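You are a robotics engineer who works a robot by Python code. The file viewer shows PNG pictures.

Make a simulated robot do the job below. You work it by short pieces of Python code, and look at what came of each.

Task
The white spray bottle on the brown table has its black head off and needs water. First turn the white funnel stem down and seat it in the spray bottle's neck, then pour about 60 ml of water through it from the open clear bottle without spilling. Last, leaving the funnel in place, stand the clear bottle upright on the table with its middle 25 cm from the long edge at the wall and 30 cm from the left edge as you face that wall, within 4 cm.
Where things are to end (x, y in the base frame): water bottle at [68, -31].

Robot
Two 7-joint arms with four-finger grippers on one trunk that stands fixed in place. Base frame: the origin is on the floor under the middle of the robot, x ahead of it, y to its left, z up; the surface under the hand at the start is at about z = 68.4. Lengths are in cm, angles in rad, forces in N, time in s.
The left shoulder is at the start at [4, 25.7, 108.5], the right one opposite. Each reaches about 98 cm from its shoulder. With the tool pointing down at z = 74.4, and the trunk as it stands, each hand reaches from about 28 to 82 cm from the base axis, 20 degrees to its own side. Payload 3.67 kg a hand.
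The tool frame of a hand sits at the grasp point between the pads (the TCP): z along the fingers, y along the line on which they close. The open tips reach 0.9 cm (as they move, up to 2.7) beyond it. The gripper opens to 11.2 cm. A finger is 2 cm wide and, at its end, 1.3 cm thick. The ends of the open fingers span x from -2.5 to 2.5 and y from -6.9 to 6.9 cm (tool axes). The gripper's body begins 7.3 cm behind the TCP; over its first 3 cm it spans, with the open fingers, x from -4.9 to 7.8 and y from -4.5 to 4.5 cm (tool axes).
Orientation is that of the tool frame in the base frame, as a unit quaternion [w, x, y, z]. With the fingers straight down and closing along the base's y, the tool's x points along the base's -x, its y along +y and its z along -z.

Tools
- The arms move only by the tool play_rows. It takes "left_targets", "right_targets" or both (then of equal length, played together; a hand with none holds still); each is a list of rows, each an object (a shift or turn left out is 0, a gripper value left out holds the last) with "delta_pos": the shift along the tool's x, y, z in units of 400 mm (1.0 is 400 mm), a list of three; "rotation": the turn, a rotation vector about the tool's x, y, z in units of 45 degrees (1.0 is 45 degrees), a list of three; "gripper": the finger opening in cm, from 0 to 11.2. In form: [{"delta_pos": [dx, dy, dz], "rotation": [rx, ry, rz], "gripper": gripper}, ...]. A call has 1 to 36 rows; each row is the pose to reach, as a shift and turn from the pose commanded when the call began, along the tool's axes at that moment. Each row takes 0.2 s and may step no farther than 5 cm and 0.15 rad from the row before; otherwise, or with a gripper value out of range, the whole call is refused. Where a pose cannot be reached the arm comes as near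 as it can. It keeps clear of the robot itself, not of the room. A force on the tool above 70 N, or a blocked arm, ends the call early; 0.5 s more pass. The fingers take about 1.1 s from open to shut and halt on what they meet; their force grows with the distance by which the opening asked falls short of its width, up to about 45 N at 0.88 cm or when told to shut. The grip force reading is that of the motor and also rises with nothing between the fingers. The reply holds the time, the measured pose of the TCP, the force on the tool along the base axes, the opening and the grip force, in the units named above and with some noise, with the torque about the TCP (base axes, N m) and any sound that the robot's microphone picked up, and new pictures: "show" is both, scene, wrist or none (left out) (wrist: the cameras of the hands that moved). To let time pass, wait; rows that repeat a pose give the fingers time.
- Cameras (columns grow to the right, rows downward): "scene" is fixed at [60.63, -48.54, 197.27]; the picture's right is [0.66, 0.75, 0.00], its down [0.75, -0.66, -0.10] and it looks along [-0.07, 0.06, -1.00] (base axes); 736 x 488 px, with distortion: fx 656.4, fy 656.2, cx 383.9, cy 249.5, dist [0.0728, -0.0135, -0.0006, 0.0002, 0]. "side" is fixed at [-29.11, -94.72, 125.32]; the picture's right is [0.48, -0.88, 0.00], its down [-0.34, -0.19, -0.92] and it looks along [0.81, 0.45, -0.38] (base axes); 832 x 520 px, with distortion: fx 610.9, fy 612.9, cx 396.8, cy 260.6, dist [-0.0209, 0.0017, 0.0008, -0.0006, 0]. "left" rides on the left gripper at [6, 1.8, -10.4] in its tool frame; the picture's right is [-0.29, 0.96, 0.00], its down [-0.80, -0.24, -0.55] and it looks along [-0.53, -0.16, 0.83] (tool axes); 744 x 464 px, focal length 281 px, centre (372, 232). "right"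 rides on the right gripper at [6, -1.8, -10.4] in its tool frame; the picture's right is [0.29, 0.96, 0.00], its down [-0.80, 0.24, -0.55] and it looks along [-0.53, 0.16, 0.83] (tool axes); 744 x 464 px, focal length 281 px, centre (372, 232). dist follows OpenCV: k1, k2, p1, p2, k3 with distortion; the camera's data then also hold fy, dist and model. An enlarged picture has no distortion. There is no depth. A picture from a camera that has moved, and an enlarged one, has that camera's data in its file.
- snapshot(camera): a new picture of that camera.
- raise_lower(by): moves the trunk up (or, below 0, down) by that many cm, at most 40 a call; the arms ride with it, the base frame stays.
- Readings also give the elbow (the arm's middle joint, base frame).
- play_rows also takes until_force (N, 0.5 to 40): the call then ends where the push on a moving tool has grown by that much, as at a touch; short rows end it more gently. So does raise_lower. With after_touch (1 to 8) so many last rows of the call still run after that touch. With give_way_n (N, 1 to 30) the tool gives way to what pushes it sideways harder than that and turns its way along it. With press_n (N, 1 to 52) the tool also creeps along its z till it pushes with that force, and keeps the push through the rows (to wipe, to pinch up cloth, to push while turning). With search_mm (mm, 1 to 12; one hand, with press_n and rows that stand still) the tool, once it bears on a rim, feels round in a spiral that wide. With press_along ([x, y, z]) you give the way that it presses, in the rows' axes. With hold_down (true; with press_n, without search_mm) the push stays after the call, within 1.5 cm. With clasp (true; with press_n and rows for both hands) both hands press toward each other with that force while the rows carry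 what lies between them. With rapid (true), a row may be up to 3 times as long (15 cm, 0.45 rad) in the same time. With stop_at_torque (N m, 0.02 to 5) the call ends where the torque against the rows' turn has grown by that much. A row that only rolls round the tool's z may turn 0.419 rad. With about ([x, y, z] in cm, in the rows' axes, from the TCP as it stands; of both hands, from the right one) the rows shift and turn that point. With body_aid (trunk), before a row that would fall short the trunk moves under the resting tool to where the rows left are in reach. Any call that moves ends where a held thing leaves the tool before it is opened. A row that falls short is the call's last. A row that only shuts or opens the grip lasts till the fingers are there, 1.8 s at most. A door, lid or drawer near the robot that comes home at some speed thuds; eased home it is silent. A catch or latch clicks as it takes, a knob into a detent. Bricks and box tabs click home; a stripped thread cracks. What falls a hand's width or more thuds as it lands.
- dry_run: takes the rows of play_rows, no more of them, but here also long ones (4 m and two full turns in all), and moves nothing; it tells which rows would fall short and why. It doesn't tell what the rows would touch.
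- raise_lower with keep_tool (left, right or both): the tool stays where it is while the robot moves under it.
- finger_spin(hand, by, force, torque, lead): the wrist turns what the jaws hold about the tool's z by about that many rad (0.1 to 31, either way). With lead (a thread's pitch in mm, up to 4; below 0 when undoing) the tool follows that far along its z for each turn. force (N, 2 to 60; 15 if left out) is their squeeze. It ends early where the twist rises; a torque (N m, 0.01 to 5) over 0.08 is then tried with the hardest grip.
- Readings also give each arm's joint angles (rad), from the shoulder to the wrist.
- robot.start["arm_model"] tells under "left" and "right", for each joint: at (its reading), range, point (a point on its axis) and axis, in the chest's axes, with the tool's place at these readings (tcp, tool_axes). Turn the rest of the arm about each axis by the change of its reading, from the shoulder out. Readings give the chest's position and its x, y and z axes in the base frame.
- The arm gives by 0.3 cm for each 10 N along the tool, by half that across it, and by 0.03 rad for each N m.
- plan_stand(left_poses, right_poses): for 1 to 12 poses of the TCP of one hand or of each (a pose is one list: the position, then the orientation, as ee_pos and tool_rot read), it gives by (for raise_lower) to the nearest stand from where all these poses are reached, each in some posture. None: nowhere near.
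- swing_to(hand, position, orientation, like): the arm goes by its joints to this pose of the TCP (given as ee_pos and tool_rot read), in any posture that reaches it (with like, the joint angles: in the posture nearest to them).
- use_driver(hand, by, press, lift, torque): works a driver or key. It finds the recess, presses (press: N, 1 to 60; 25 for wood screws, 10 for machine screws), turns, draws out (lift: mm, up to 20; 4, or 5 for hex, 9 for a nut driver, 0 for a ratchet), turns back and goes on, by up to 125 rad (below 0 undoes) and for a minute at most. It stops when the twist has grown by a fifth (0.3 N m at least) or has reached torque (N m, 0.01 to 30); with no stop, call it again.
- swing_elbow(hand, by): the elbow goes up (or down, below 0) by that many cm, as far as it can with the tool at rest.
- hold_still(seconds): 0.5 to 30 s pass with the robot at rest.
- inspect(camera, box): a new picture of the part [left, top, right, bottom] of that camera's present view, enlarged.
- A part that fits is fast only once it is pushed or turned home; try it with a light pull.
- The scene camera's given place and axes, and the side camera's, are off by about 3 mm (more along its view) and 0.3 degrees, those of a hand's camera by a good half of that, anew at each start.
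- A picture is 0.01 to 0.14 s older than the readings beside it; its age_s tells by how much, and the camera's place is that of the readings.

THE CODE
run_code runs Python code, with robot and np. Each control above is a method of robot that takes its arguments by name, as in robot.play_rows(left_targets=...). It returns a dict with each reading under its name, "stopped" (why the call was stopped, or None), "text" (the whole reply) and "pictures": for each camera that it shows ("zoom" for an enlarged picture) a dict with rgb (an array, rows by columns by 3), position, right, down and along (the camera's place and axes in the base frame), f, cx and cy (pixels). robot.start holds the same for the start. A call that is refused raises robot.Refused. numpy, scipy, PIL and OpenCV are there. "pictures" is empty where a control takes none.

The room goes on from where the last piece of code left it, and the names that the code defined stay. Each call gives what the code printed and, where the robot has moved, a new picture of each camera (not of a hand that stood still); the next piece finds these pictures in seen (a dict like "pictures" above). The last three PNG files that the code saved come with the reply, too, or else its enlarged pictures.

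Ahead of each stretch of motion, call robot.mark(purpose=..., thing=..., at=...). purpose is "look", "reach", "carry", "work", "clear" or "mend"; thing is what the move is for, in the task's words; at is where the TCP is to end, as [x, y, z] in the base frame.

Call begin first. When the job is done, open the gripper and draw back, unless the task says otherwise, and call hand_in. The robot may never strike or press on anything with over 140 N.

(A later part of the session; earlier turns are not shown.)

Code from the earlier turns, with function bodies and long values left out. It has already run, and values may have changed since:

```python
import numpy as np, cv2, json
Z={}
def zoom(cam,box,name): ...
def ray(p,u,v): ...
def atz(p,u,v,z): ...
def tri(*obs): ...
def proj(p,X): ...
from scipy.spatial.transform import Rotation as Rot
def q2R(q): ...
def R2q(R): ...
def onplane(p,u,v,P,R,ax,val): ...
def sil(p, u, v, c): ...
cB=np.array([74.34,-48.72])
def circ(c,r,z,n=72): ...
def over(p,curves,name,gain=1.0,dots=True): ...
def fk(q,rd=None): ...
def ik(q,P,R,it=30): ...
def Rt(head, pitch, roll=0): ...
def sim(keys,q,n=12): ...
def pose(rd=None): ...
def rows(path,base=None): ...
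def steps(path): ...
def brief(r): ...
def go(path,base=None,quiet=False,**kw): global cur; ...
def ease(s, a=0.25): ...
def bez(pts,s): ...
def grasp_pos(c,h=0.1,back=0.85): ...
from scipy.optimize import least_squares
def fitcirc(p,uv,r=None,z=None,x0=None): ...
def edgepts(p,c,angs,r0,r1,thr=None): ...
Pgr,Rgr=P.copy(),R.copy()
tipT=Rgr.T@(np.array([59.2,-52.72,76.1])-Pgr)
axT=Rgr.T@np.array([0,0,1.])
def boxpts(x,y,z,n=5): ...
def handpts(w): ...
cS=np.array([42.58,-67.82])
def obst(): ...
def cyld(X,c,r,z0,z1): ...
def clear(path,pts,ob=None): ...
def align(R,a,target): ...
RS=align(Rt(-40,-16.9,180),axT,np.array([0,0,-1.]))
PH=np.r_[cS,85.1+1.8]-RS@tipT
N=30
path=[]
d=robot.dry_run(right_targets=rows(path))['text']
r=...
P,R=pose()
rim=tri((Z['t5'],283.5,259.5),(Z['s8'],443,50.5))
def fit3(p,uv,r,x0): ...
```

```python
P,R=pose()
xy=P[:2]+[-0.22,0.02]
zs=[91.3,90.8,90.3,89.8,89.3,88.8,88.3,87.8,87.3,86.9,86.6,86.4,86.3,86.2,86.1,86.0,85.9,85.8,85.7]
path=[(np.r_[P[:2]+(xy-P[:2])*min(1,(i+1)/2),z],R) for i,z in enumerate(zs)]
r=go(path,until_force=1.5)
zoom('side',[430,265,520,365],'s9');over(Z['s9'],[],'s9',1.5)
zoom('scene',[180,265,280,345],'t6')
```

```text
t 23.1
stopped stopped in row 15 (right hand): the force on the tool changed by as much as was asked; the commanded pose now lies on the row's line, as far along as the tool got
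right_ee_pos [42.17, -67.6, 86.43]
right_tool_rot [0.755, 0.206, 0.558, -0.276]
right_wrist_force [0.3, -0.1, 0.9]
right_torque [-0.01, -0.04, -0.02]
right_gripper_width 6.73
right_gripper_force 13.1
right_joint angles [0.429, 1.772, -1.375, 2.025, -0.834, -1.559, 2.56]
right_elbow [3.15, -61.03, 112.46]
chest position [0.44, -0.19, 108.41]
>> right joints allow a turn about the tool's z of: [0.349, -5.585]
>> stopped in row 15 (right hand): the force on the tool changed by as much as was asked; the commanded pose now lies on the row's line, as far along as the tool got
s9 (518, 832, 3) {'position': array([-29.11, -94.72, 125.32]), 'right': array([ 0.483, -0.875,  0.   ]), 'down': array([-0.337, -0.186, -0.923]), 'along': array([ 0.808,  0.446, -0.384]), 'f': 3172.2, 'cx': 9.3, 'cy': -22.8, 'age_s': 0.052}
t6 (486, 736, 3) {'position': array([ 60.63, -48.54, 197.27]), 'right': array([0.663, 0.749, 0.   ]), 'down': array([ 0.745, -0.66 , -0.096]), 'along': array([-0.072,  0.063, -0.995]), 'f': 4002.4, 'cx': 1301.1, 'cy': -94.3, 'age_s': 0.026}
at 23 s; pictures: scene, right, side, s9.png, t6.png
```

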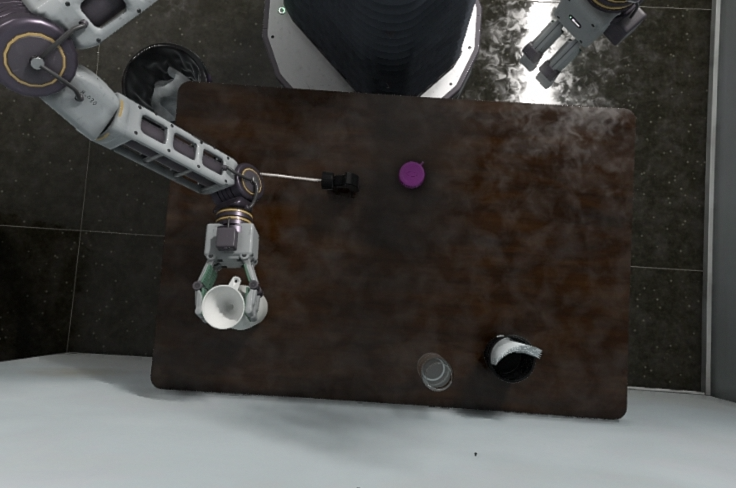

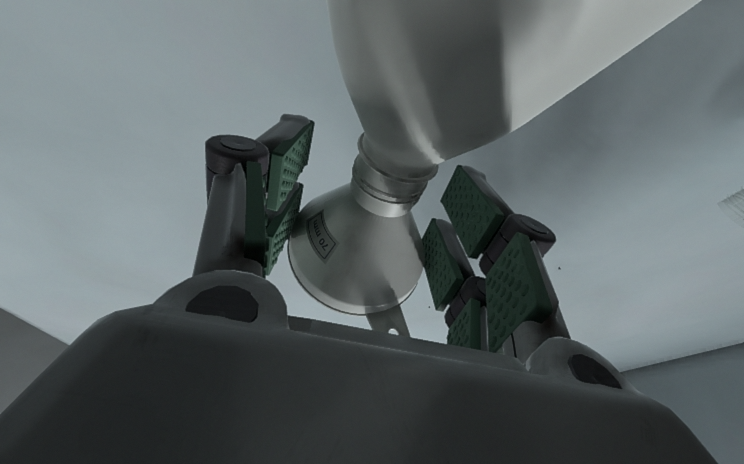

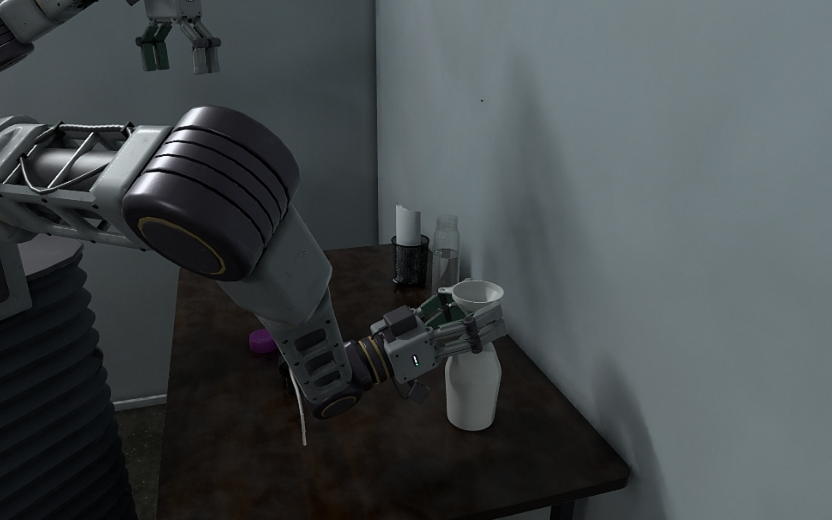

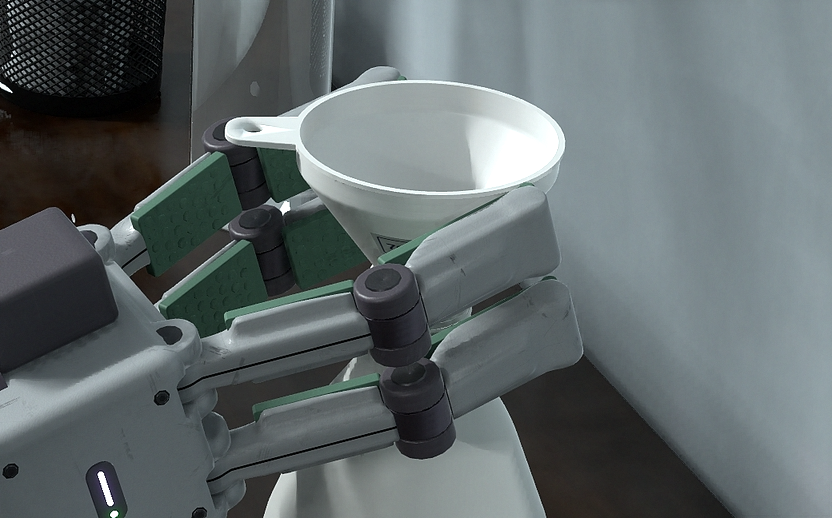

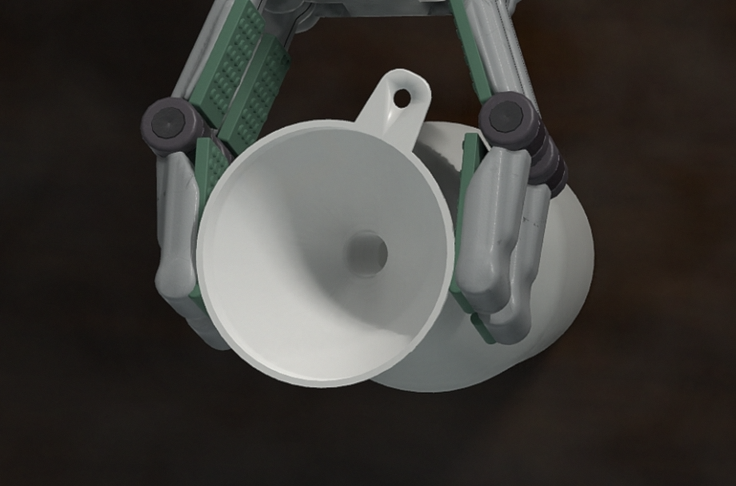

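```python
print('rim',tri((Z['t6'],325.5,254),(Z['s9'],430.5,136.5)))
P,R=pose()
fS=Rt(-40,0)[:,2]
robot.mark(purpose='clear',thing='white funnel',at=(P-8*fS).round(1).tolist())
r=go([(P,R,9.0)])
zoom('side',[430,265,520,365],'s9');over(Z['s9'],[],'s9',1.5)
zoom('scene',[180,265,280,345],'t6')
zoom('right',[270,120,480,340],'r7');over(Z['r7'],[],'r7',1.3)
```

```text
rim (array([ 42.554, -67.687,  89.187]), [0.15, 0.15])
t 23.8
stopped None
right_ee_pos [42.12, -67.54, 86.24]
right_tool_rot [0.755, 0.206, 0.558, -0.276]
right_wrist_force [0.0, 0.1, -0.1]
right_torque [0.03, 0.05, 0.0]
right_gripper_width 9.01
right_gripper_force 0.1
right_joint angles [0.428, 1.773, -1.375, 2.026, -0.834, -1.559, 2.56]
right_elbow [2.96, -60.98, 112.33]
chest position [0.44, -0.19, 108.41]
>> right joints allow a turn about the tool's z of: [0.349, -5.585]
s9 (518, 832, 3) {'position': array([-29.11, -94.72, 125.32]), 'right': array([ 0.483, -0.875,  0.   ]), 'down': array([-0.337, -0.186, -0.923]), 'along': array([ 0.808,  0.446, -0.384]), 'f': 3172.2, 'cx': 9.3, 'cy': -22.8, 'age_s': 0.039}
t6 (486, 736, 3) {'position': array([ 60.63, -48.54, 197.27]), 'right': array([0.663, 0.749, 0.   ]), 'down': array([ 0.745, -0.66 , -0.096]), 'along': array([-0.072,  0.063, -0.995]), 'f': 4002.4, 'cx': 1301.1, 'cy': -94.3, 'age_s': 0.046}
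r7 (464, 744, 3) {'position': array([ 34.7 , -63.62,  77.45]), 'right': array([ 0.682,  0.678, -0.272]), 'down': array([-0.429,  0.673,  0.602]), 'along': array([ 0.591, -0.294,  0.751]), 'f': 592.5, 'cx': 365.7, 'cy': 236.2, 'age_s': 0.028}
at 24 s; pictures: scene, right, side, s9.png, t6.png, r7.png
```

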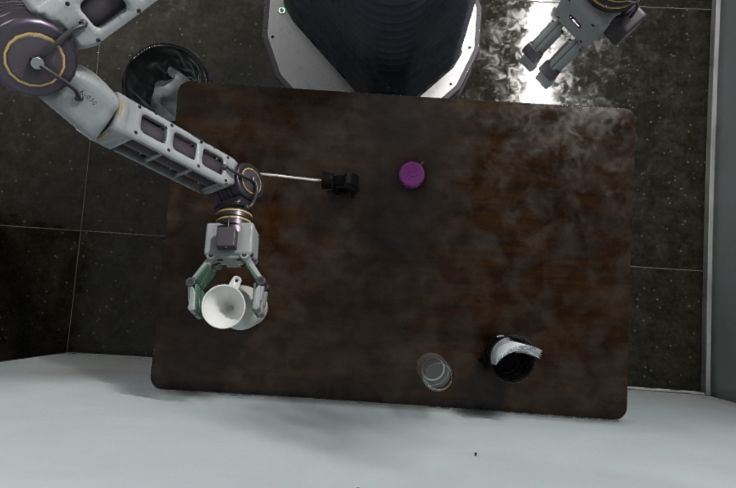

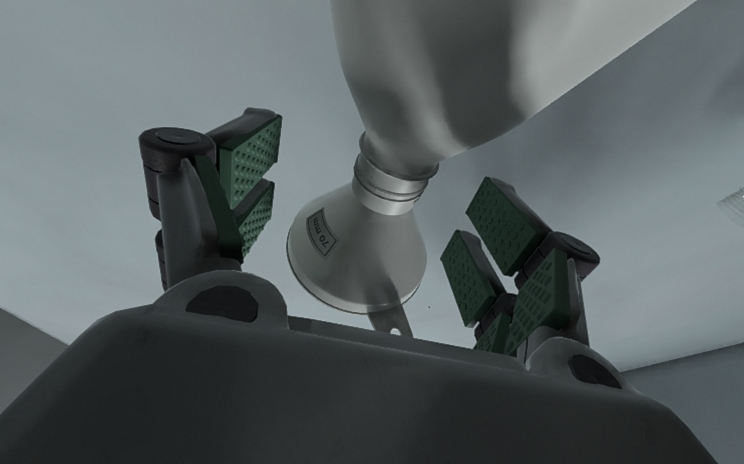

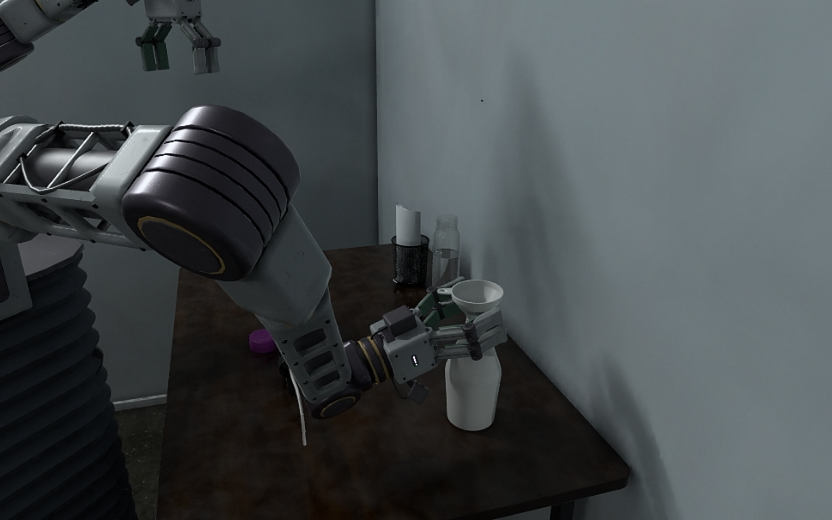

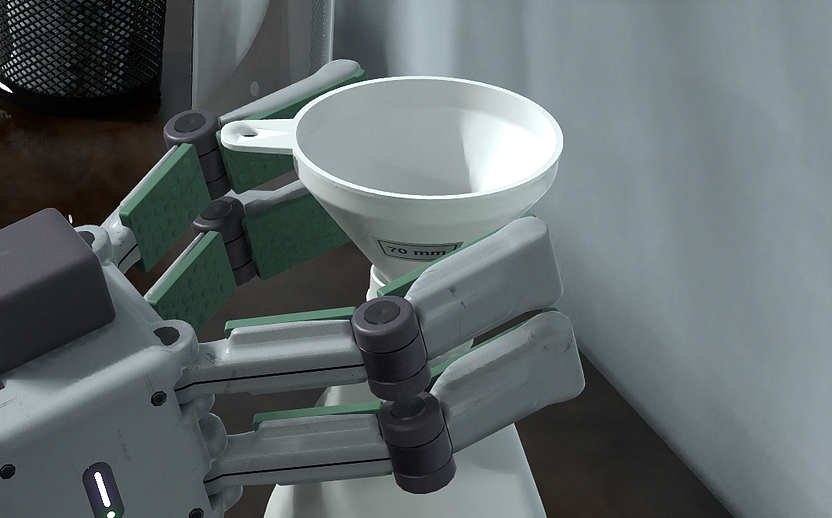

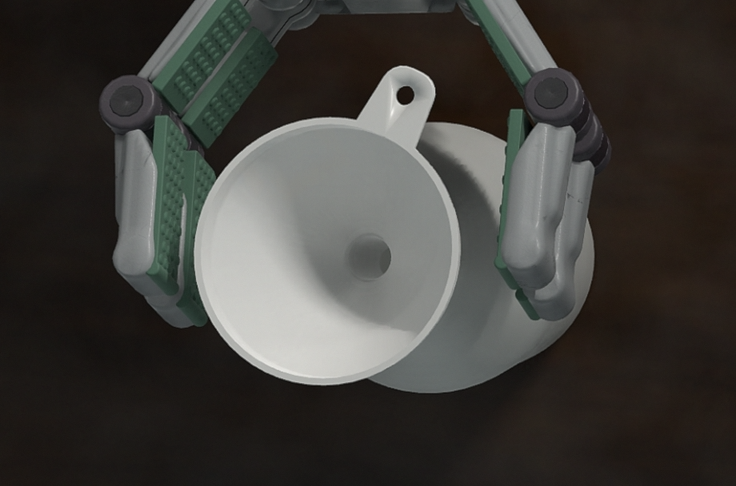

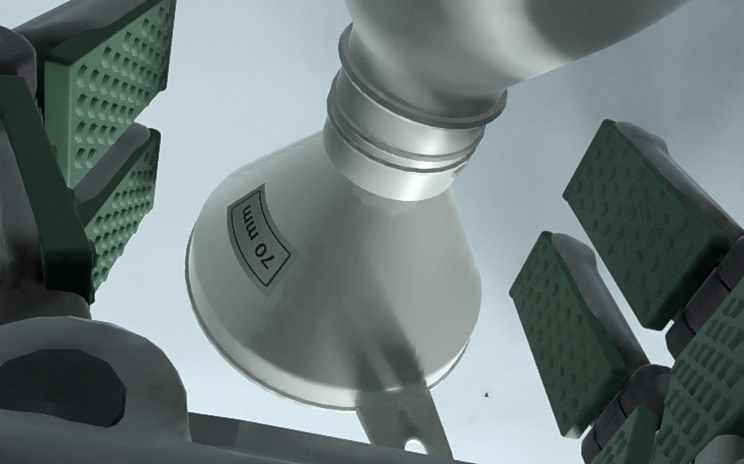

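```python
rimF=tri((Z['t6'],327.5,251),(Z['s9'],427.5,137))[0];print('rim',rimF)
def obst():
    return {'spray':[(cS,4.1,68.4,79),(cS,3.0,79,82),(cS,1.6,82,85.1)],'funnel':[(cS,3.65,88,89.25),(cS,3.1,87,88),(cS,2.4,86,87),(cS+4.6*np.array([-0.38,0.92]),0.9,88.9,89.25)],'clear':[(cB,2.8,68.4,87.5)],'cup':[(np.array([82.1,-36.4]),4.6,68.4,87)],'head':[(np.array([36,-38.2]),4,68.4,71.7)],'cap':[(np.array([44.1,-26.5]),2.6,68.4,70.8)]}
cB=np.array([74.36,-48.88])
HB=-25;RB=Rt(HB,0);fB=RB[:,2];PB=np.r_[cB,76.5];Ppre=PB-11*fB+[0,0,0.7]
P,R=pose();N=34;path=[]
for i in range(1,N+1):
    s=float(ease(i/N,0.15));sr=float(ease((i-6)/(N-7),0.18))
    path.append((bez([P,P-11*fS,P-17*fS+np.array([6,7,0]),Ppre-10*fB+[0,0,4],Ppre],s),Rt(-40+(HB+40)*sr,-17*(1-sr),180*(1-sr)),9.0))
print(steps(path),clear(path,handpts(9.0)),clear(path[7:],handpts(9.0)))
for p in path[::3]: print(p[0].round(1),clear([p],handpts(9.0)))
d=robot.dry_run(right_targets=rows(path))['text'];print(d)
```

```text
rim [ 42.528 -67.606  89.164]
(34, np.float64(1.88), 0.143) {'spray': 2.0, 'funnel': 0.8, 'clear': 7.0, 'cup': 8.6, 'head': 1.2, 'cap': 2.3, 'table': 3.9, 'wall': 12.8} {'spray': 3.4, 'funnel': 2.5, 'clear': 7.0, 'cup': 8.6, 'head': 1.2, 'cap': 2.3, 'table': 3.9, 'wall': 12.8}
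[ 42.  -67.4  86.2] {'spray': 2.0, 'funnel': 0.9, 'clear': 27.4, 'cup': 39.1, 'head': 10.7, 'cap': 26.2, 'table': 5.9, 'wall': 12.9}
[ 40.5 -65.9  86.2] {'spray': 2.5, 'funnel': 0.9, 'clear': 28.0, 'cup': 39.4, 'head': 10.8, 'cap': 26.0, 'table': 5.9, 'wall': 15.1}
[ 38.4 -62.7  86.2] {'spray': 2.9, 'funnel': 2.0, 'clear': 28.6, 'cup': 39.3, 'head': 10.2, 'cap': 25.2, 'table': 5.8, 'wall': 18.8}
[ 37.8 -59.1  85.9] {'spray': 4.8, 'funnel': 3.5, 'clear': 28.5, 'cup': 38.1, 'head': 9.4, 'cap': 24.2, 'table': 5.6, 'wall': 22.1}
[ 38.7 -55.4  85.5] {'spray': 7.3, 'funnel': 4.1, 'clear': 26.8, 'cup': 35.6, 'head': 8.4, 'cap': 21.3, 'table': 5.3, 'wall': 24.3}
[ 41.  -51.8  84.7] {'spray': 9.9, 'funnel': 5.8, 'clear': 24.9, 'cup': 33.0, 'head': 6.7, 'cap': 16.6, 'table': 5.7, 'wall': 24.9}
[ 44.6 -48.6  83.7] {'spray': 11.9, 'funnel': 11.2, 'clear': 22.6, 'cup': 30.4, 'head': 5.3, 'cap': 12.4, 'table': 6.8, 'wall': 24.4}
[ 49.1 -45.9  82.4] {'spray': 13.5, 'funnel': 15.9, 'clear': 19.4, 'cup': 25.1, 'head': 3.1, 'cap': 9.4, 'table': 5.6, 'wall': 22.8}
[ 54.2 -44.1  80.8] {'spray': 15.8, 'funnel': 18.1, 'clear': 15.0, 'cup': 18.5, 'head': 1.7, 'cap': 7.7, 'table': 4.6, 'wall': 20.3}
[ 59.3 -43.3  79.2] {'spray': 18.3, 'funnel': 20.7, 'clear': 11.1, 'cup': 13.0, 'head': 1.2, 'cap': 5.0, 'table': 4.1, 'wall': 17.1}
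[ 63.2 -43.8  77.7] {'spray': 20.1, 'funnel': 22.1, 'clear': 8.0, 'cup': 9.5, 'head': 1.4, 'cap': 2.9, 'table': 4.1, 'wall': 13.9}
[ 64.4 -44.2  77.2] {'spray': 20.6, 'funnel': 22.5, 'clear': 7.0, 'cup': 8.6, 'head': 1.3, 'cap': 2.3, 'table': 3.9, 'wall': 12.8}
every row is in reach
at 24 s; pictures: scene, side
```

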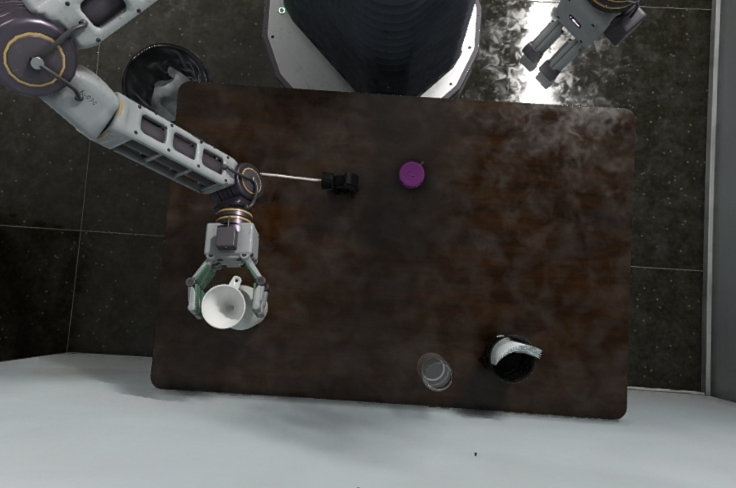

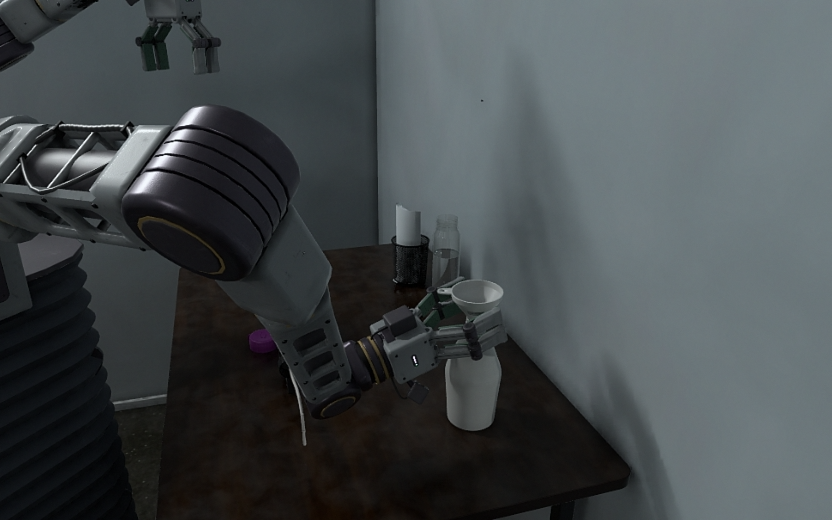

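```python
PIT=8;RB=Rt(HB,PIT);fB=Rt(HB,0)[:,2];PB=np.r_[cB,76.5];Ppre=PB-10*fB+[0,0,1.0]
P,R=pose();N=35;path=[]
for i in range(1,N+1):
    s=float(ease(i/N,0.15));sr=float(ease((i-7)/(N-8),0.18))
    path.append((bez([P,P-8*fS,P-15*fS,P-16*fS+np.array([11,13,1]),Ppre-9*fB+[0,0,4],Ppre],s),Rt(-40+(HB+40)*sr,-17+(17+PIT)*min(1,sr*1.15),180*(1-sr)),9.0))
print(steps(path),clear(path,handpts(9.0)),clear(path[8:],handpts(9.0)))
d=robot.dry_run(right_targets=rows(path))['text'];print(d)
if d.startswith('every'):
    robot.mark(purpose='reach',thing='open clear bottle',at=PB.round(1).tolist())
    r=go(path)
zoom('scene',[385,300,475,400],'t7');over(Z['t7'],[],'t7',1.6)
zoom('side',[400,205,520,345],'s10');over(Z['s10'],[],'s10',1.6)
```

```text
(35, np.float64(2.07), 0.145) {'spray': 2.0, 'funnel': 0.8, 'clear': 5.8, 'cup': 7.6, 'head': 5.0, 'cap': 6.2, 'table': 5.3, 'wall': 11.6} {'spray': 4.1, 'funnel': 3.3, 'clear': 5.8, 'cup': 7.6, 'head': 5.0, 'cap': 6.2, 'table': 5.3, 'wall': 11.6}
every row is in reach
t 31.2
stopped None
right_ee_pos [65.13, -44.58, 77.61]
right_tool_rot [0.139, 0.738, -0.164, 0.639]
right_wrist_force [-0.1, -1.0, 0.1]
right_torque [0.02, 0.02, 0.0]
right_gripper_width 9.01
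right_gripper_force 0.0
right_joint angles [0.66, 1.178, -1.199, 1.862, -0.485, -1.119, -1.234]
right_elbow [14.97, -56.85, 96.38]
chest position [0.56, -0.34, 108.47]
>> right joints allow a turn about the tool's z of: [5.76, -1.92]
t7 (486, 736, 3) {'position': array([ 60.63, -48.54, 197.27]), 'right': array([0.663, 0.749, 0.   ]), 'down': array([ 0.745, -0.66 , -0.096]), 'along': array([-0.072,  0.063, -0.995]), 'f': 3204.6, 'cx': 143.3, 'cy': -246.3, 'age_s': 0.031}
s10 (518, 832, 3) {'position': array([-29.11, -94.72, 125.32]), 'right': array([ 0.483, -0.875,  0.   ]), 'down': array([-0.337, -0.186, -0.923]), 'along': array([ 0.808,  0.446, -0.384]), 'f': 2267.0, 'cx': 181.1, 'cy': 205.8, 'age_s': 0.024}
at 31 s; pictures: scene, right, side, t7.png, s10.png
```

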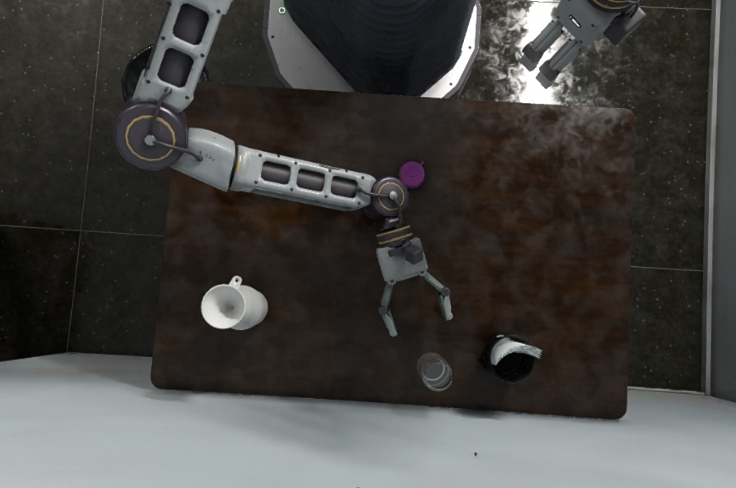

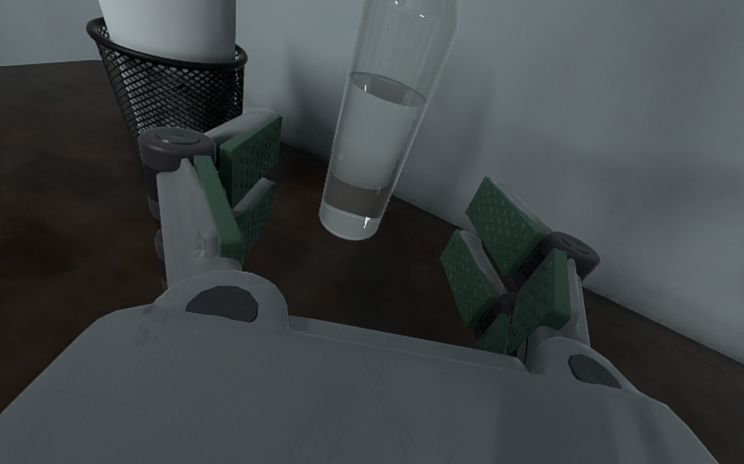

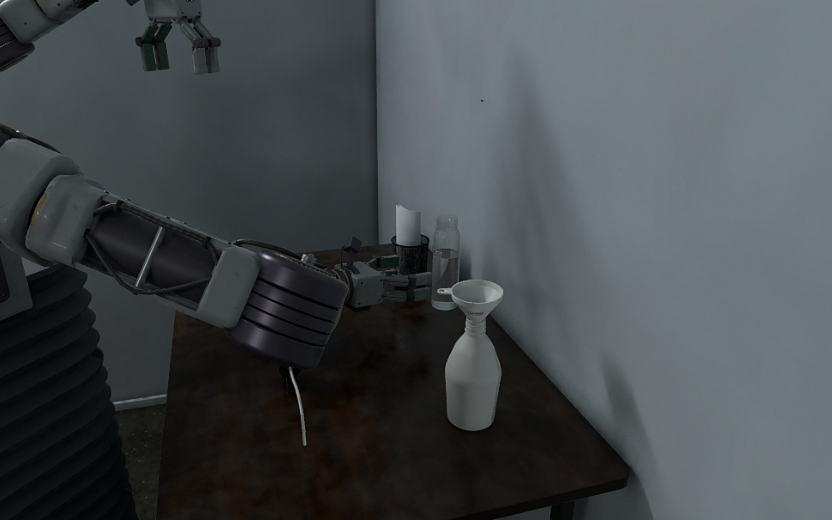

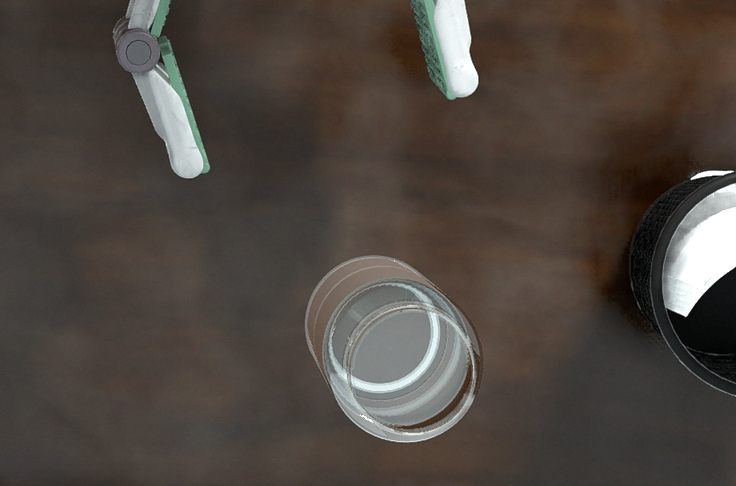

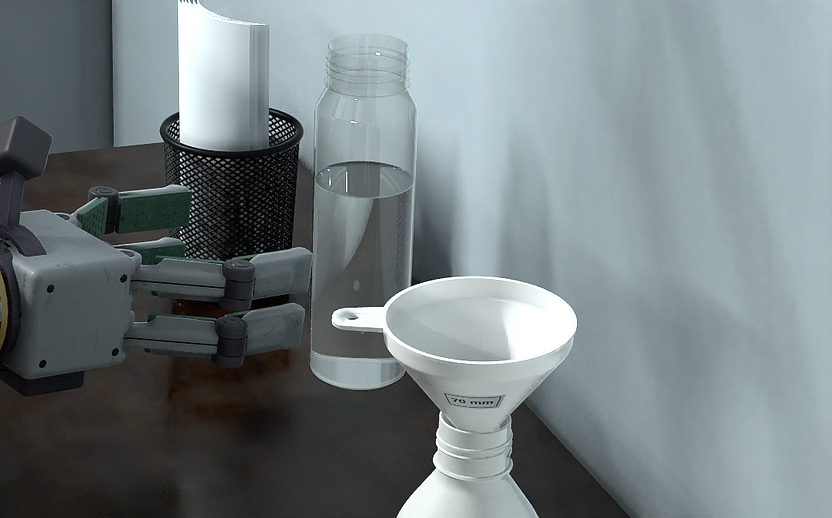

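```python
zoom('right',[300,0,470,250],'r8')
zoom('right',[335,55,445,125],'r9')
cv=[circ(cB,2.62,79.92),circ(cB,2.75,68.7),circ(cB,2.75,83.85)]
over(Z['r8'],cv,'r8',1.7);over(Z['r9'],[],'r9',1.7)
def rin(s,Rb=2.62,Rn=1.97): return np.interp(s,[0.2,0.5,15.45,16.72,19.08],[Rb-0.15,Rb,Rb,Rn,Rn])
SS=np.linspace(0.2,19.08,1500)
def vol(phi,h=0.0,Rb=2.62,Rn=1.97):
    # water held at tilt phi (deg) with its surface h above the lip
    p=np.radians(phi);lev=19.08*np.cos(p)-Rn*np.sin(p)+h
    r_=rin(SS,Rb,Rn);d=np.clip((lev-SS*np.cos(p))/np.sin(p)/r_,-1,1)
    return np.trapezoid(r_**2*(np.pi/2+np.arcsin(d)+d*np.sqrt(1-d*d)),SS)
V0=np.trapezoid(np.pi*rin(SS)**2*(SS<11.55),SS);print(V0)
for ph in range(70,86): print(ph,[round(V0-vol(ph,h),1) for h in (0,0.1,0.2,0.3,0.5)])
```

```text
r8 (464, 744, 3) {'position': array([ 57.42, -38.98,  85.  ]), 'right': array([-0.366, -0.887,  0.281]), 'down': array([-0.7  ,  0.063, -0.712]), 'along': array([ 0.614, -0.457, -0.644]), 'f': 521.4, 'cx': 347.9, 'cy': 430.6, 'age_s': 0.047}
r9 (464, 744, 3) {'position': array([ 57.42, -38.98,  85.  ]), 'right': array([-0.366, -0.887,  0.281]), 'down': array([-0.7  ,  0.063, -0.712]), 'along': array([ 0.614, -0.457, -0.644]), 'f': 1862.2, 'cx': 252.7, 'cy': 1173.3, 'age_s': 0.047}
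244.49697796134376
70 [np.float64(-36.4), np.float64(-41.6), np.float64(-46.8), np.float64(-51.9), np.float64(-61.7)]
71 [np.float64(-29.8), np.float64(-35.3), np.float64(-40.8), np.float64(-46.1), np.float64(-56.5)]
72 [np.float64(-22.5), np.float64(-28.4), np.float64(-34.1), np.float64(-39.8), np.float64(-50.8)]
73 [np.float64(-14.4), np.float64(-20.6), np.float64(-26.7), np.float64(-32.7), np.float64(-44.4)]
74 [np.float64(-5.2), np.float64(-11.9), np.float64(-18.4), np.float64(-24.8), np.float64(-37.2)]
75 [np.float64(5.1), np.float64(-2.0), np.float64(-9.0), np.float64(-15.8), np.float64(-29.1)]
76 [np.float64(16.9), np.float64(9.3), np.float64(1.8), np.float64(-5.6), np.float64(-19.9)]
77 [np.float64(30.4), np.float64(22.2), np.float64(14.2), np.float64(6.2), np.float64(-9.2)]
78 [np.float64(44.9), np.float64(36.5), np.float64(28.1), np.float64(19.7), np.float64(3.2)]
79 [np.float64(60.1), np.float64(51.5), np.float64(42.9), np.float64(34.3), np.float64(17.1)]
80 [np.float64(75.7), np.float64(67.1), np.float64(58.3), np.float64(49.6), np.float64(31.9)]
81 [np.float64(91.6), np.float64(82.9), np.float64(74.1), np.float64(65.3), np.float64(47.4)]
82 [np.float64(107.5), np.float64(98.9), np.float64(90.1), np.float64(81.2), np.float64(63.2)]
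83 [np.float64(123.3), np.float64(114.8), np.float64(106.1), np.float64(97.3), np.float64(79.3)]
84 [np.float64(138.9), np.float64(130.6), np.float64(122.0), np.float64(113.3), np.float64(95.4)]
85 [np.float64(154.2), np.float64(146.1), np.float64(137.7), np.float64(129.2), np.float64(111.5)]
at 31 s; pictures: r8.png, r9.png
```

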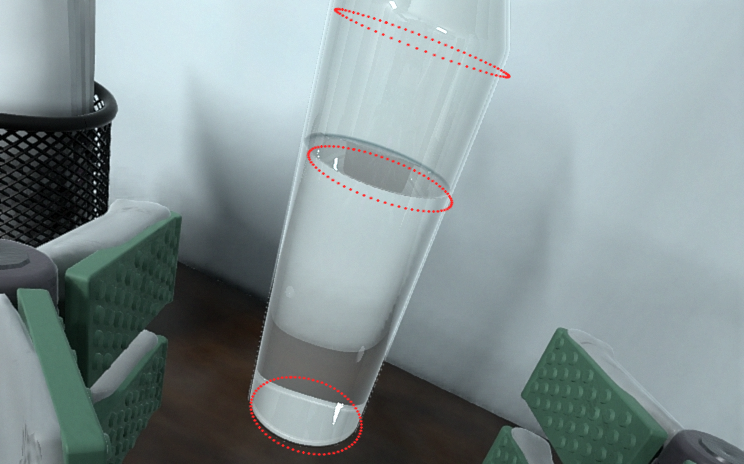

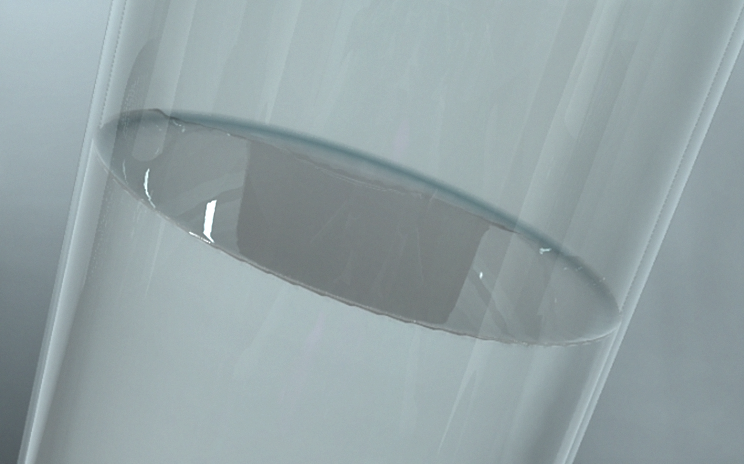

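```python
cB=np.array([74.4,-48.8]);PB=np.r_[cB,76.4]
P,R=pose();N=10
path=[(P+(PB-P)*float(ease(i/N,0.35)),RB,9.0 if i<7 else 7.5) for i in range(1,N+1)]
r=go(path,quiet=True);print(r['stopped'],r['right_ee_pos'],r['right_wrist_force'])
zoom('scene',[385,320,475,400],'t8');over(Z['t8'],[],'t8',1.6)
```

```text
None [74.31, -48.82, 76.27] [-0.2, -0.5, -0.7]
t8 (486, 736, 3) {'position': array([ 60.63, -48.54, 197.27]), 'right': array([0.663, 0.749, 0.   ]), 'down': array([ 0.745, -0.66 , -0.096]), 'along': array([-0.072,  0.063, -0.995]), 'f': 4006.5, 'cx': 87.3, 'cy': -429.6, 'age_s': 0.04}
at 34 s; pictures: scene, right, side, t8.png
```

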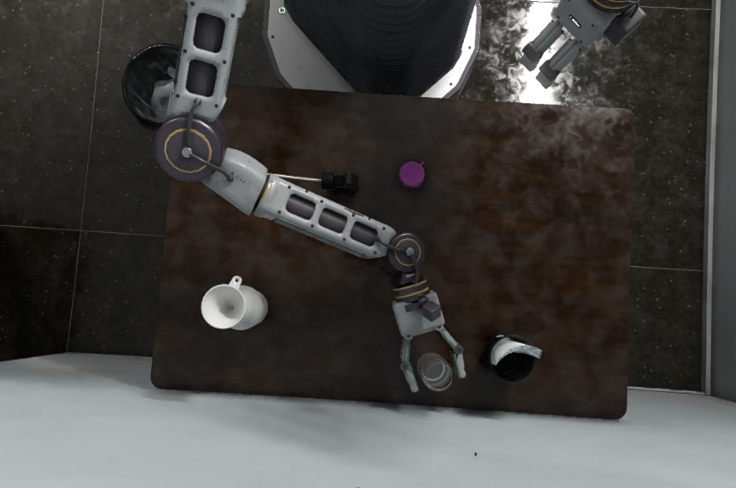

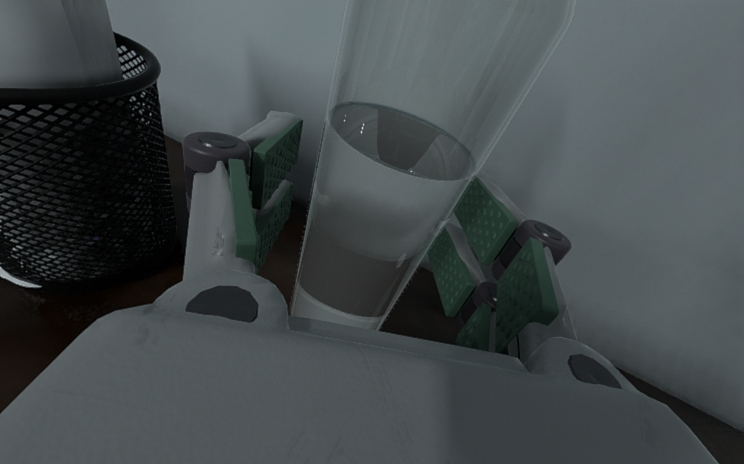

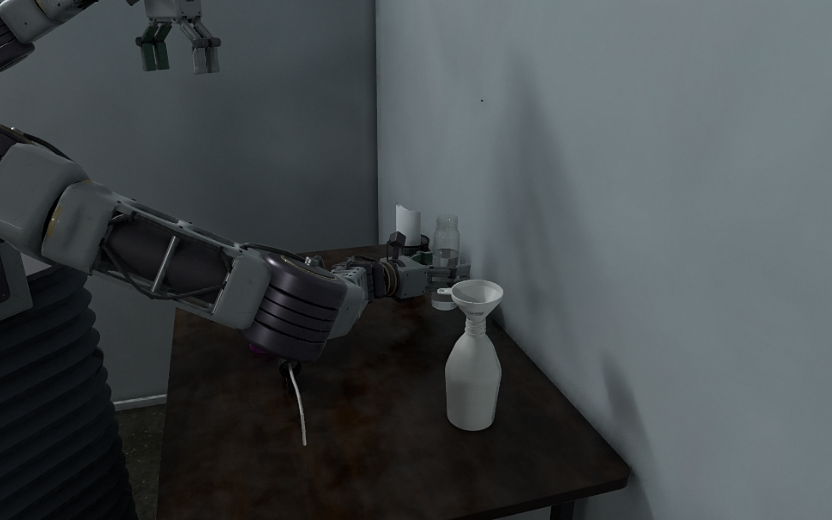

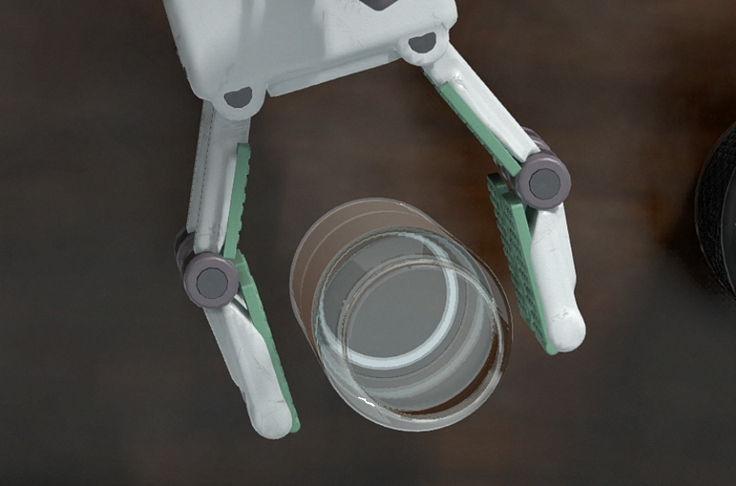

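```python
P,R=pose()
r=go([(P,R,4.65)])
Pb,Rb=pose()
zoom('right',[280,0,590,335],'r10');over(Z['r10'],[],'r10',1.7)
zoom('right',[320,90,485,195],'r11');over(Z['r11'],[],'r11',1.7)
zoom('side',[420,208,476,262],'b4');over(Z['b4'],[],'b4',2.0)
```

```text
t 34.3
stopped None
right_ee_pos [74.33, -48.83, 76.25]
right_tool_rot [0.143, 0.737, -0.16, 0.641]
right_wrist_force [-0.6, -0.3, -0.3]
right_torque [0.02, 0.0, 0.01]
right_gripper_width 5.37
right_gripper_force 32.7
right_joint angles [0.754, 1.009, -1.166, 1.503, -0.489, -0.902, -1.262]
right_elbow [19.35, -53.72, 94.01]
chest position [0.6, -0.34, 108.47]
>> right joints allow a turn about the tool's z of: [5.585, -1.92]
r10 (464, 744, 3) {'position': array([ 66.64, -43.03,  83.7 ]), 'right': array([-0.366, -0.884,  0.291]), 'down': array([-0.701,  0.056, -0.711]), 'along': array([ 0.612, -0.464, -0.64 ]), 'f': 389.1, 'cx': 284.7, 'cy': 321.3, 'age_s': 0.025}
r11 (464, 744, 3) {'position': array([ 66.64, -43.03,  83.7 ]), 'right': array([-0.366, -0.884,  0.291]), 'down': array([-0.701,  0.056, -0.711]), 'along': array([ 0.612, -0.464, -0.64 ]), 'f': 1241.4, 'cx': 237.2, 'cy': 627.5, 'age_s': 0.025}
b4 (518, 832, 3) {'position': array([-29.11, -94.72, 125.32]), 'right': array([ 0.483, -0.875,  0.   ]), 'down': array([-0.337, -0.186, -0.923]), 'along': array([ 0.808,  0.446, -0.384]), 'f': 5879.0, 'cx': -77.3, 'cy': 505.1, 'age_s': 0.036}
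at 34 s; pictures: scene, right, side, r10.png, r11.png, b4.png
```

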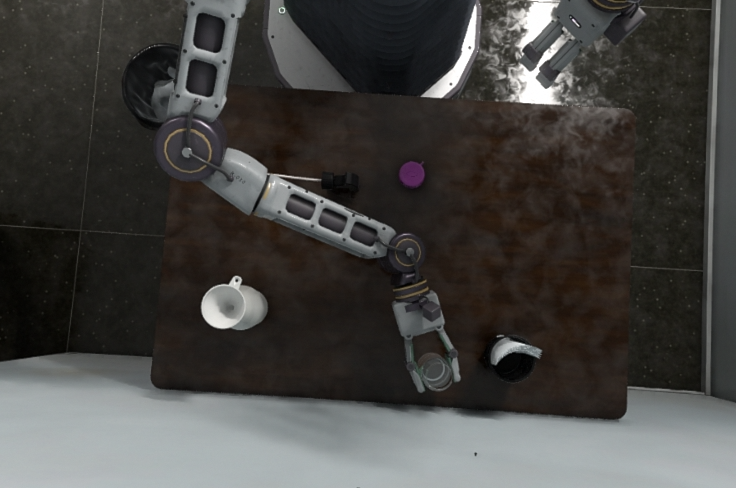

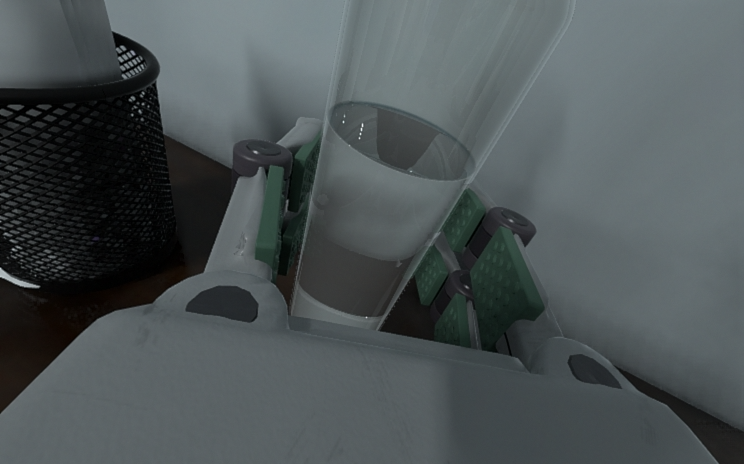

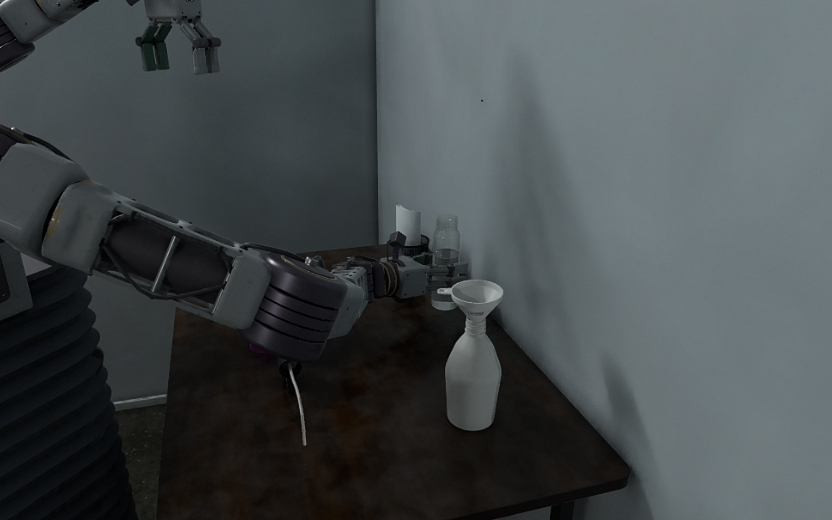

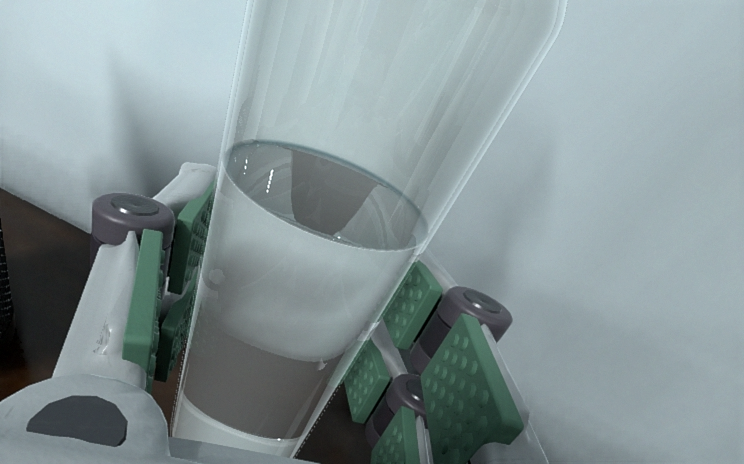

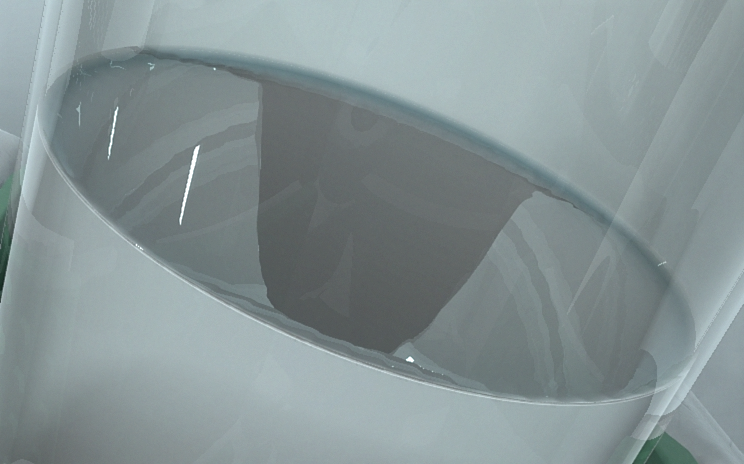

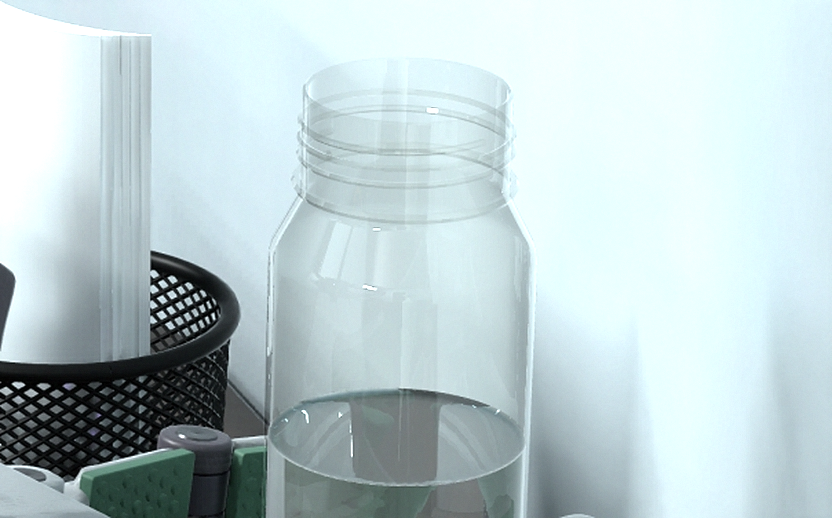

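```python
def Bax(H,phi):
    f=Rt(H,0)[:,2];rt=Rt(H,0)[:,1]
    return Rot.from_rotvec(f*np.radians(phi)).as_matrix()@np.stack([rt,f,[0,0,1.]],1)
B0=np.r_[cB,68.38];bT=Rb.T@(B0-Pb);BT=Rb.T@Bax(HB,0)   # bottle frame in the tool
LIP=np.array([2.0,0,19.08])
def tool_for(H,phi,pt,local=LIP):
    A=Bax(H,phi);R=A@BT.T;return np.array(pt)-A@local-R@bT,R
def bottle(rd=None):
    P,R=pose(rd);return P+R@bT,R@BT
oprof=[(2.75,0),(2.75,3),(2.75,6),(2.75,9),(2.75,12),(2.75,14),(2.75,15.45),(2.45,16.1),(2.32,16.8),(2.25,18.2),(2.1,19.08)]
bpts=np.vstack([circ([0,0],r_,s_,25) for r_,s_ in oprof])@BT.T+bT
HP=-20;rP=Rt(HP,0)[:,1];cFn=np.array([42.5,-67.78]);cS=cFn.copy()
def lip_at(phi): return np.r_[cFn-np.interp(phi,[55,72],[1.8,0.8])*rP[:2],89.2+np.interp(phi,[55,64,74,80],[3.4,2.7,1.9,1.6])]
ob=obst();ob.pop('clear')
for ph in (55,64,70,74,77,80,82): print(ph,clear([tool_for(HP,ph,lip_at(ph))],bpts,ob),clear([tool_for(HP,ph,lip_at(ph))],handpts(5.4),ob))
PE,RE=tool_for(HP,64,lip_at(64));print(PE)
P,R=pose();N=36;path=[]
for i in range(1,N+1):
    s=float(ease(i/N,0.3));sr=float(ease((i-13)/(N-13),0.4))
    path.append((bez([P,P+[-1,1,12],PE+[12,7,3],PE],s),Bax(HB+(HP-HB)*s,64*sr)@BT.T))
print(steps(path),clear(path[3:],np.vstack([bpts,handpts(5.4)]),ob))
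d=robot.dry_run(right_targets=rows(path[1::2]+[tool_for(HP,82,lip_at(82))]))['text'];print(d)
if d.startswith('every'):
    robot.mark(purpose='carry',thing='open clear bottle',at=PE.round(1).tolist())
    r=go(path)
    print(pose()[0]-PE,np.degrees(np.arccos(bottle()[1][2,2])))
def bcurves(prof=((2.75,0.3),(2.75,15.45),(2.1,16.72),(2.1,19.08)),pose_=None):
    o,A=pose_ or bottle();return [o+circ([0,0],r_,s_,48)@A.T for r_,s_ in prof]
zoom('side',[370,220,520,320],'p1');over(Z['p1'],bcurves(),'p1',1.6)
zoom('scene',[185,235,345,345],'p2');over(Z['p2'],bcurves(),'p2',1.4)
```

```text
55 {'spray': 5.5, 'funnel': 1.0, 'cup': 29.2, 'head': 15.8, 'cap': 23.9, 'table': 12.6, 'wall': 15.2} {'spray': 5.4, 'funnel': 3.9, 'cup': 31.2, 'head': 14.5, 'cap': 26.4, 'table': 13.4, 'wall': 16.7}
64 {'spray': 5.2, 'funnel': 0.7, 'cup': 28.8, 'head': 16.9, 'cap': 24.4, 'table': 14.5, 'wall': 14.9} {'spray': 6.0, 'funnel': 4.0, 'cup': 31.6, 'head': 14.6, 'cap': 26.5, 'table': 14.6, 'wall': 17.0}
70 {'spray': 5.0, 'funnel': 0.5, 'cup': 28.7, 'head': 17.7, 'cap': 24.9, 'table': 15.8, 'wall': 14.7} {'spray': 6.3, 'funnel': 4.0, 'cup': 32.1, 'head': 15.0, 'cap': 26.4, 'table': 15.4, 'wall': 17.1}
74 {'spray': 4.9, 'funnel': 0.5, 'cup': 28.7, 'head': 18.4, 'cap': 25.2, 'table': 16.7, 'wall': 14.6} {'spray': 6.6, 'funnel': 4.1, 'cup': 32.4, 'head': 15.3, 'cap': 26.4, 'table': 16.0, 'wall': 17.2}
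77 {'spray': 5.0, 'funnel': 0.5, 'cup': 28.6, 'head': 18.9, 'cap': 25.6, 'table': 17.5, 'wall': 14.6} {'spray': 6.9, 'funnel': 4.2, 'cup': 32.6, 'head': 15.6, 'cap': 26.5, 'table': 16.6, 'wall': 17.3}
80 {'spray': 5.1, 'funnel': 0.6, 'cup': 28.6, 'head': 19.6, 'cap': 25.9, 'table': 18.3, 'wall': 14.5} {'spray': 7.2, 'funnel': 4.2, 'cup': 32.8, 'head': 15.9, 'cap': 26.5, 'table': 17.2, 'wall': 17.4}
82 {'spray': 5.2, 'funnel': 0.7, 'cup': 28.7, 'head': 20.0, 'cap': 26.3, 'table': 19.0, 'wall': 14.5} {'spray': 7.4, 'funnel': 4.3, 'cup': 32.9, 'head': 16.3, 'cap': 26.7, 'table': 17.7, 'wall': 17.5}
[ 46.624 -56.3    88.732]
(36, np.float64(1.56), 0.081) {'spray': 5.2, 'funnel': 0.7, 'cup': 5.2, 'head': 10.3, 'cap': 10.2, 'table': 1.0, 'wall': 3.0}
every row is in reach
t 41.8
stopped None
right_ee_pos [46.65, -56.13, 88.83]
right_tool_rot [-0.294, 0.57, -0.452, 0.62]
right_wrist_force [0.8, 0.9, -2.5]
right_torque [-0.03, -0.01, 0.01]
right_gripper_width 5.37
right_gripper_force 33.5
right_joint angles [0.738, 2.002, -1.48, 2.281, -0.939, -0.864, 0.511]
right_elbow [-3.7, -58.95, 117.36]
chest position [0.4, -0.25, 108.34]
>> right joints allow a turn about the tool's z of: [2.618, -4.014]
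[0.026 0.17  0.098] 63.91107833184102
p1 (518, 832, 3) {'position': array([-29.11, -94.72, 125.32]), 'right': array([ 0.483, -0.875,  0.   ]), 'down': array([-0.337, -0.186, -0.923]), 'along': array([ 0.808,  0.446, -0.384]), 'f': 3172.2, 'cx': 165.2, 'cy': 210.5, 'age_s': 0.052}
p2 (486, 736, 3) {'position': array([ 60.63, -48.54, 197.27]), 'right': array([0.663, 0.749, 0.   ]), 'down': array([ 0.745, -0.66 , -0.096]), 'along': array([-0.072,  0.063, -0.995]), 'f': 2906.5, 'cx': 891.4, 'cy': 64.0, 'age_s': 0.027}
at 42 s; pictures: scene, right, side, p1.png, p2.png
```

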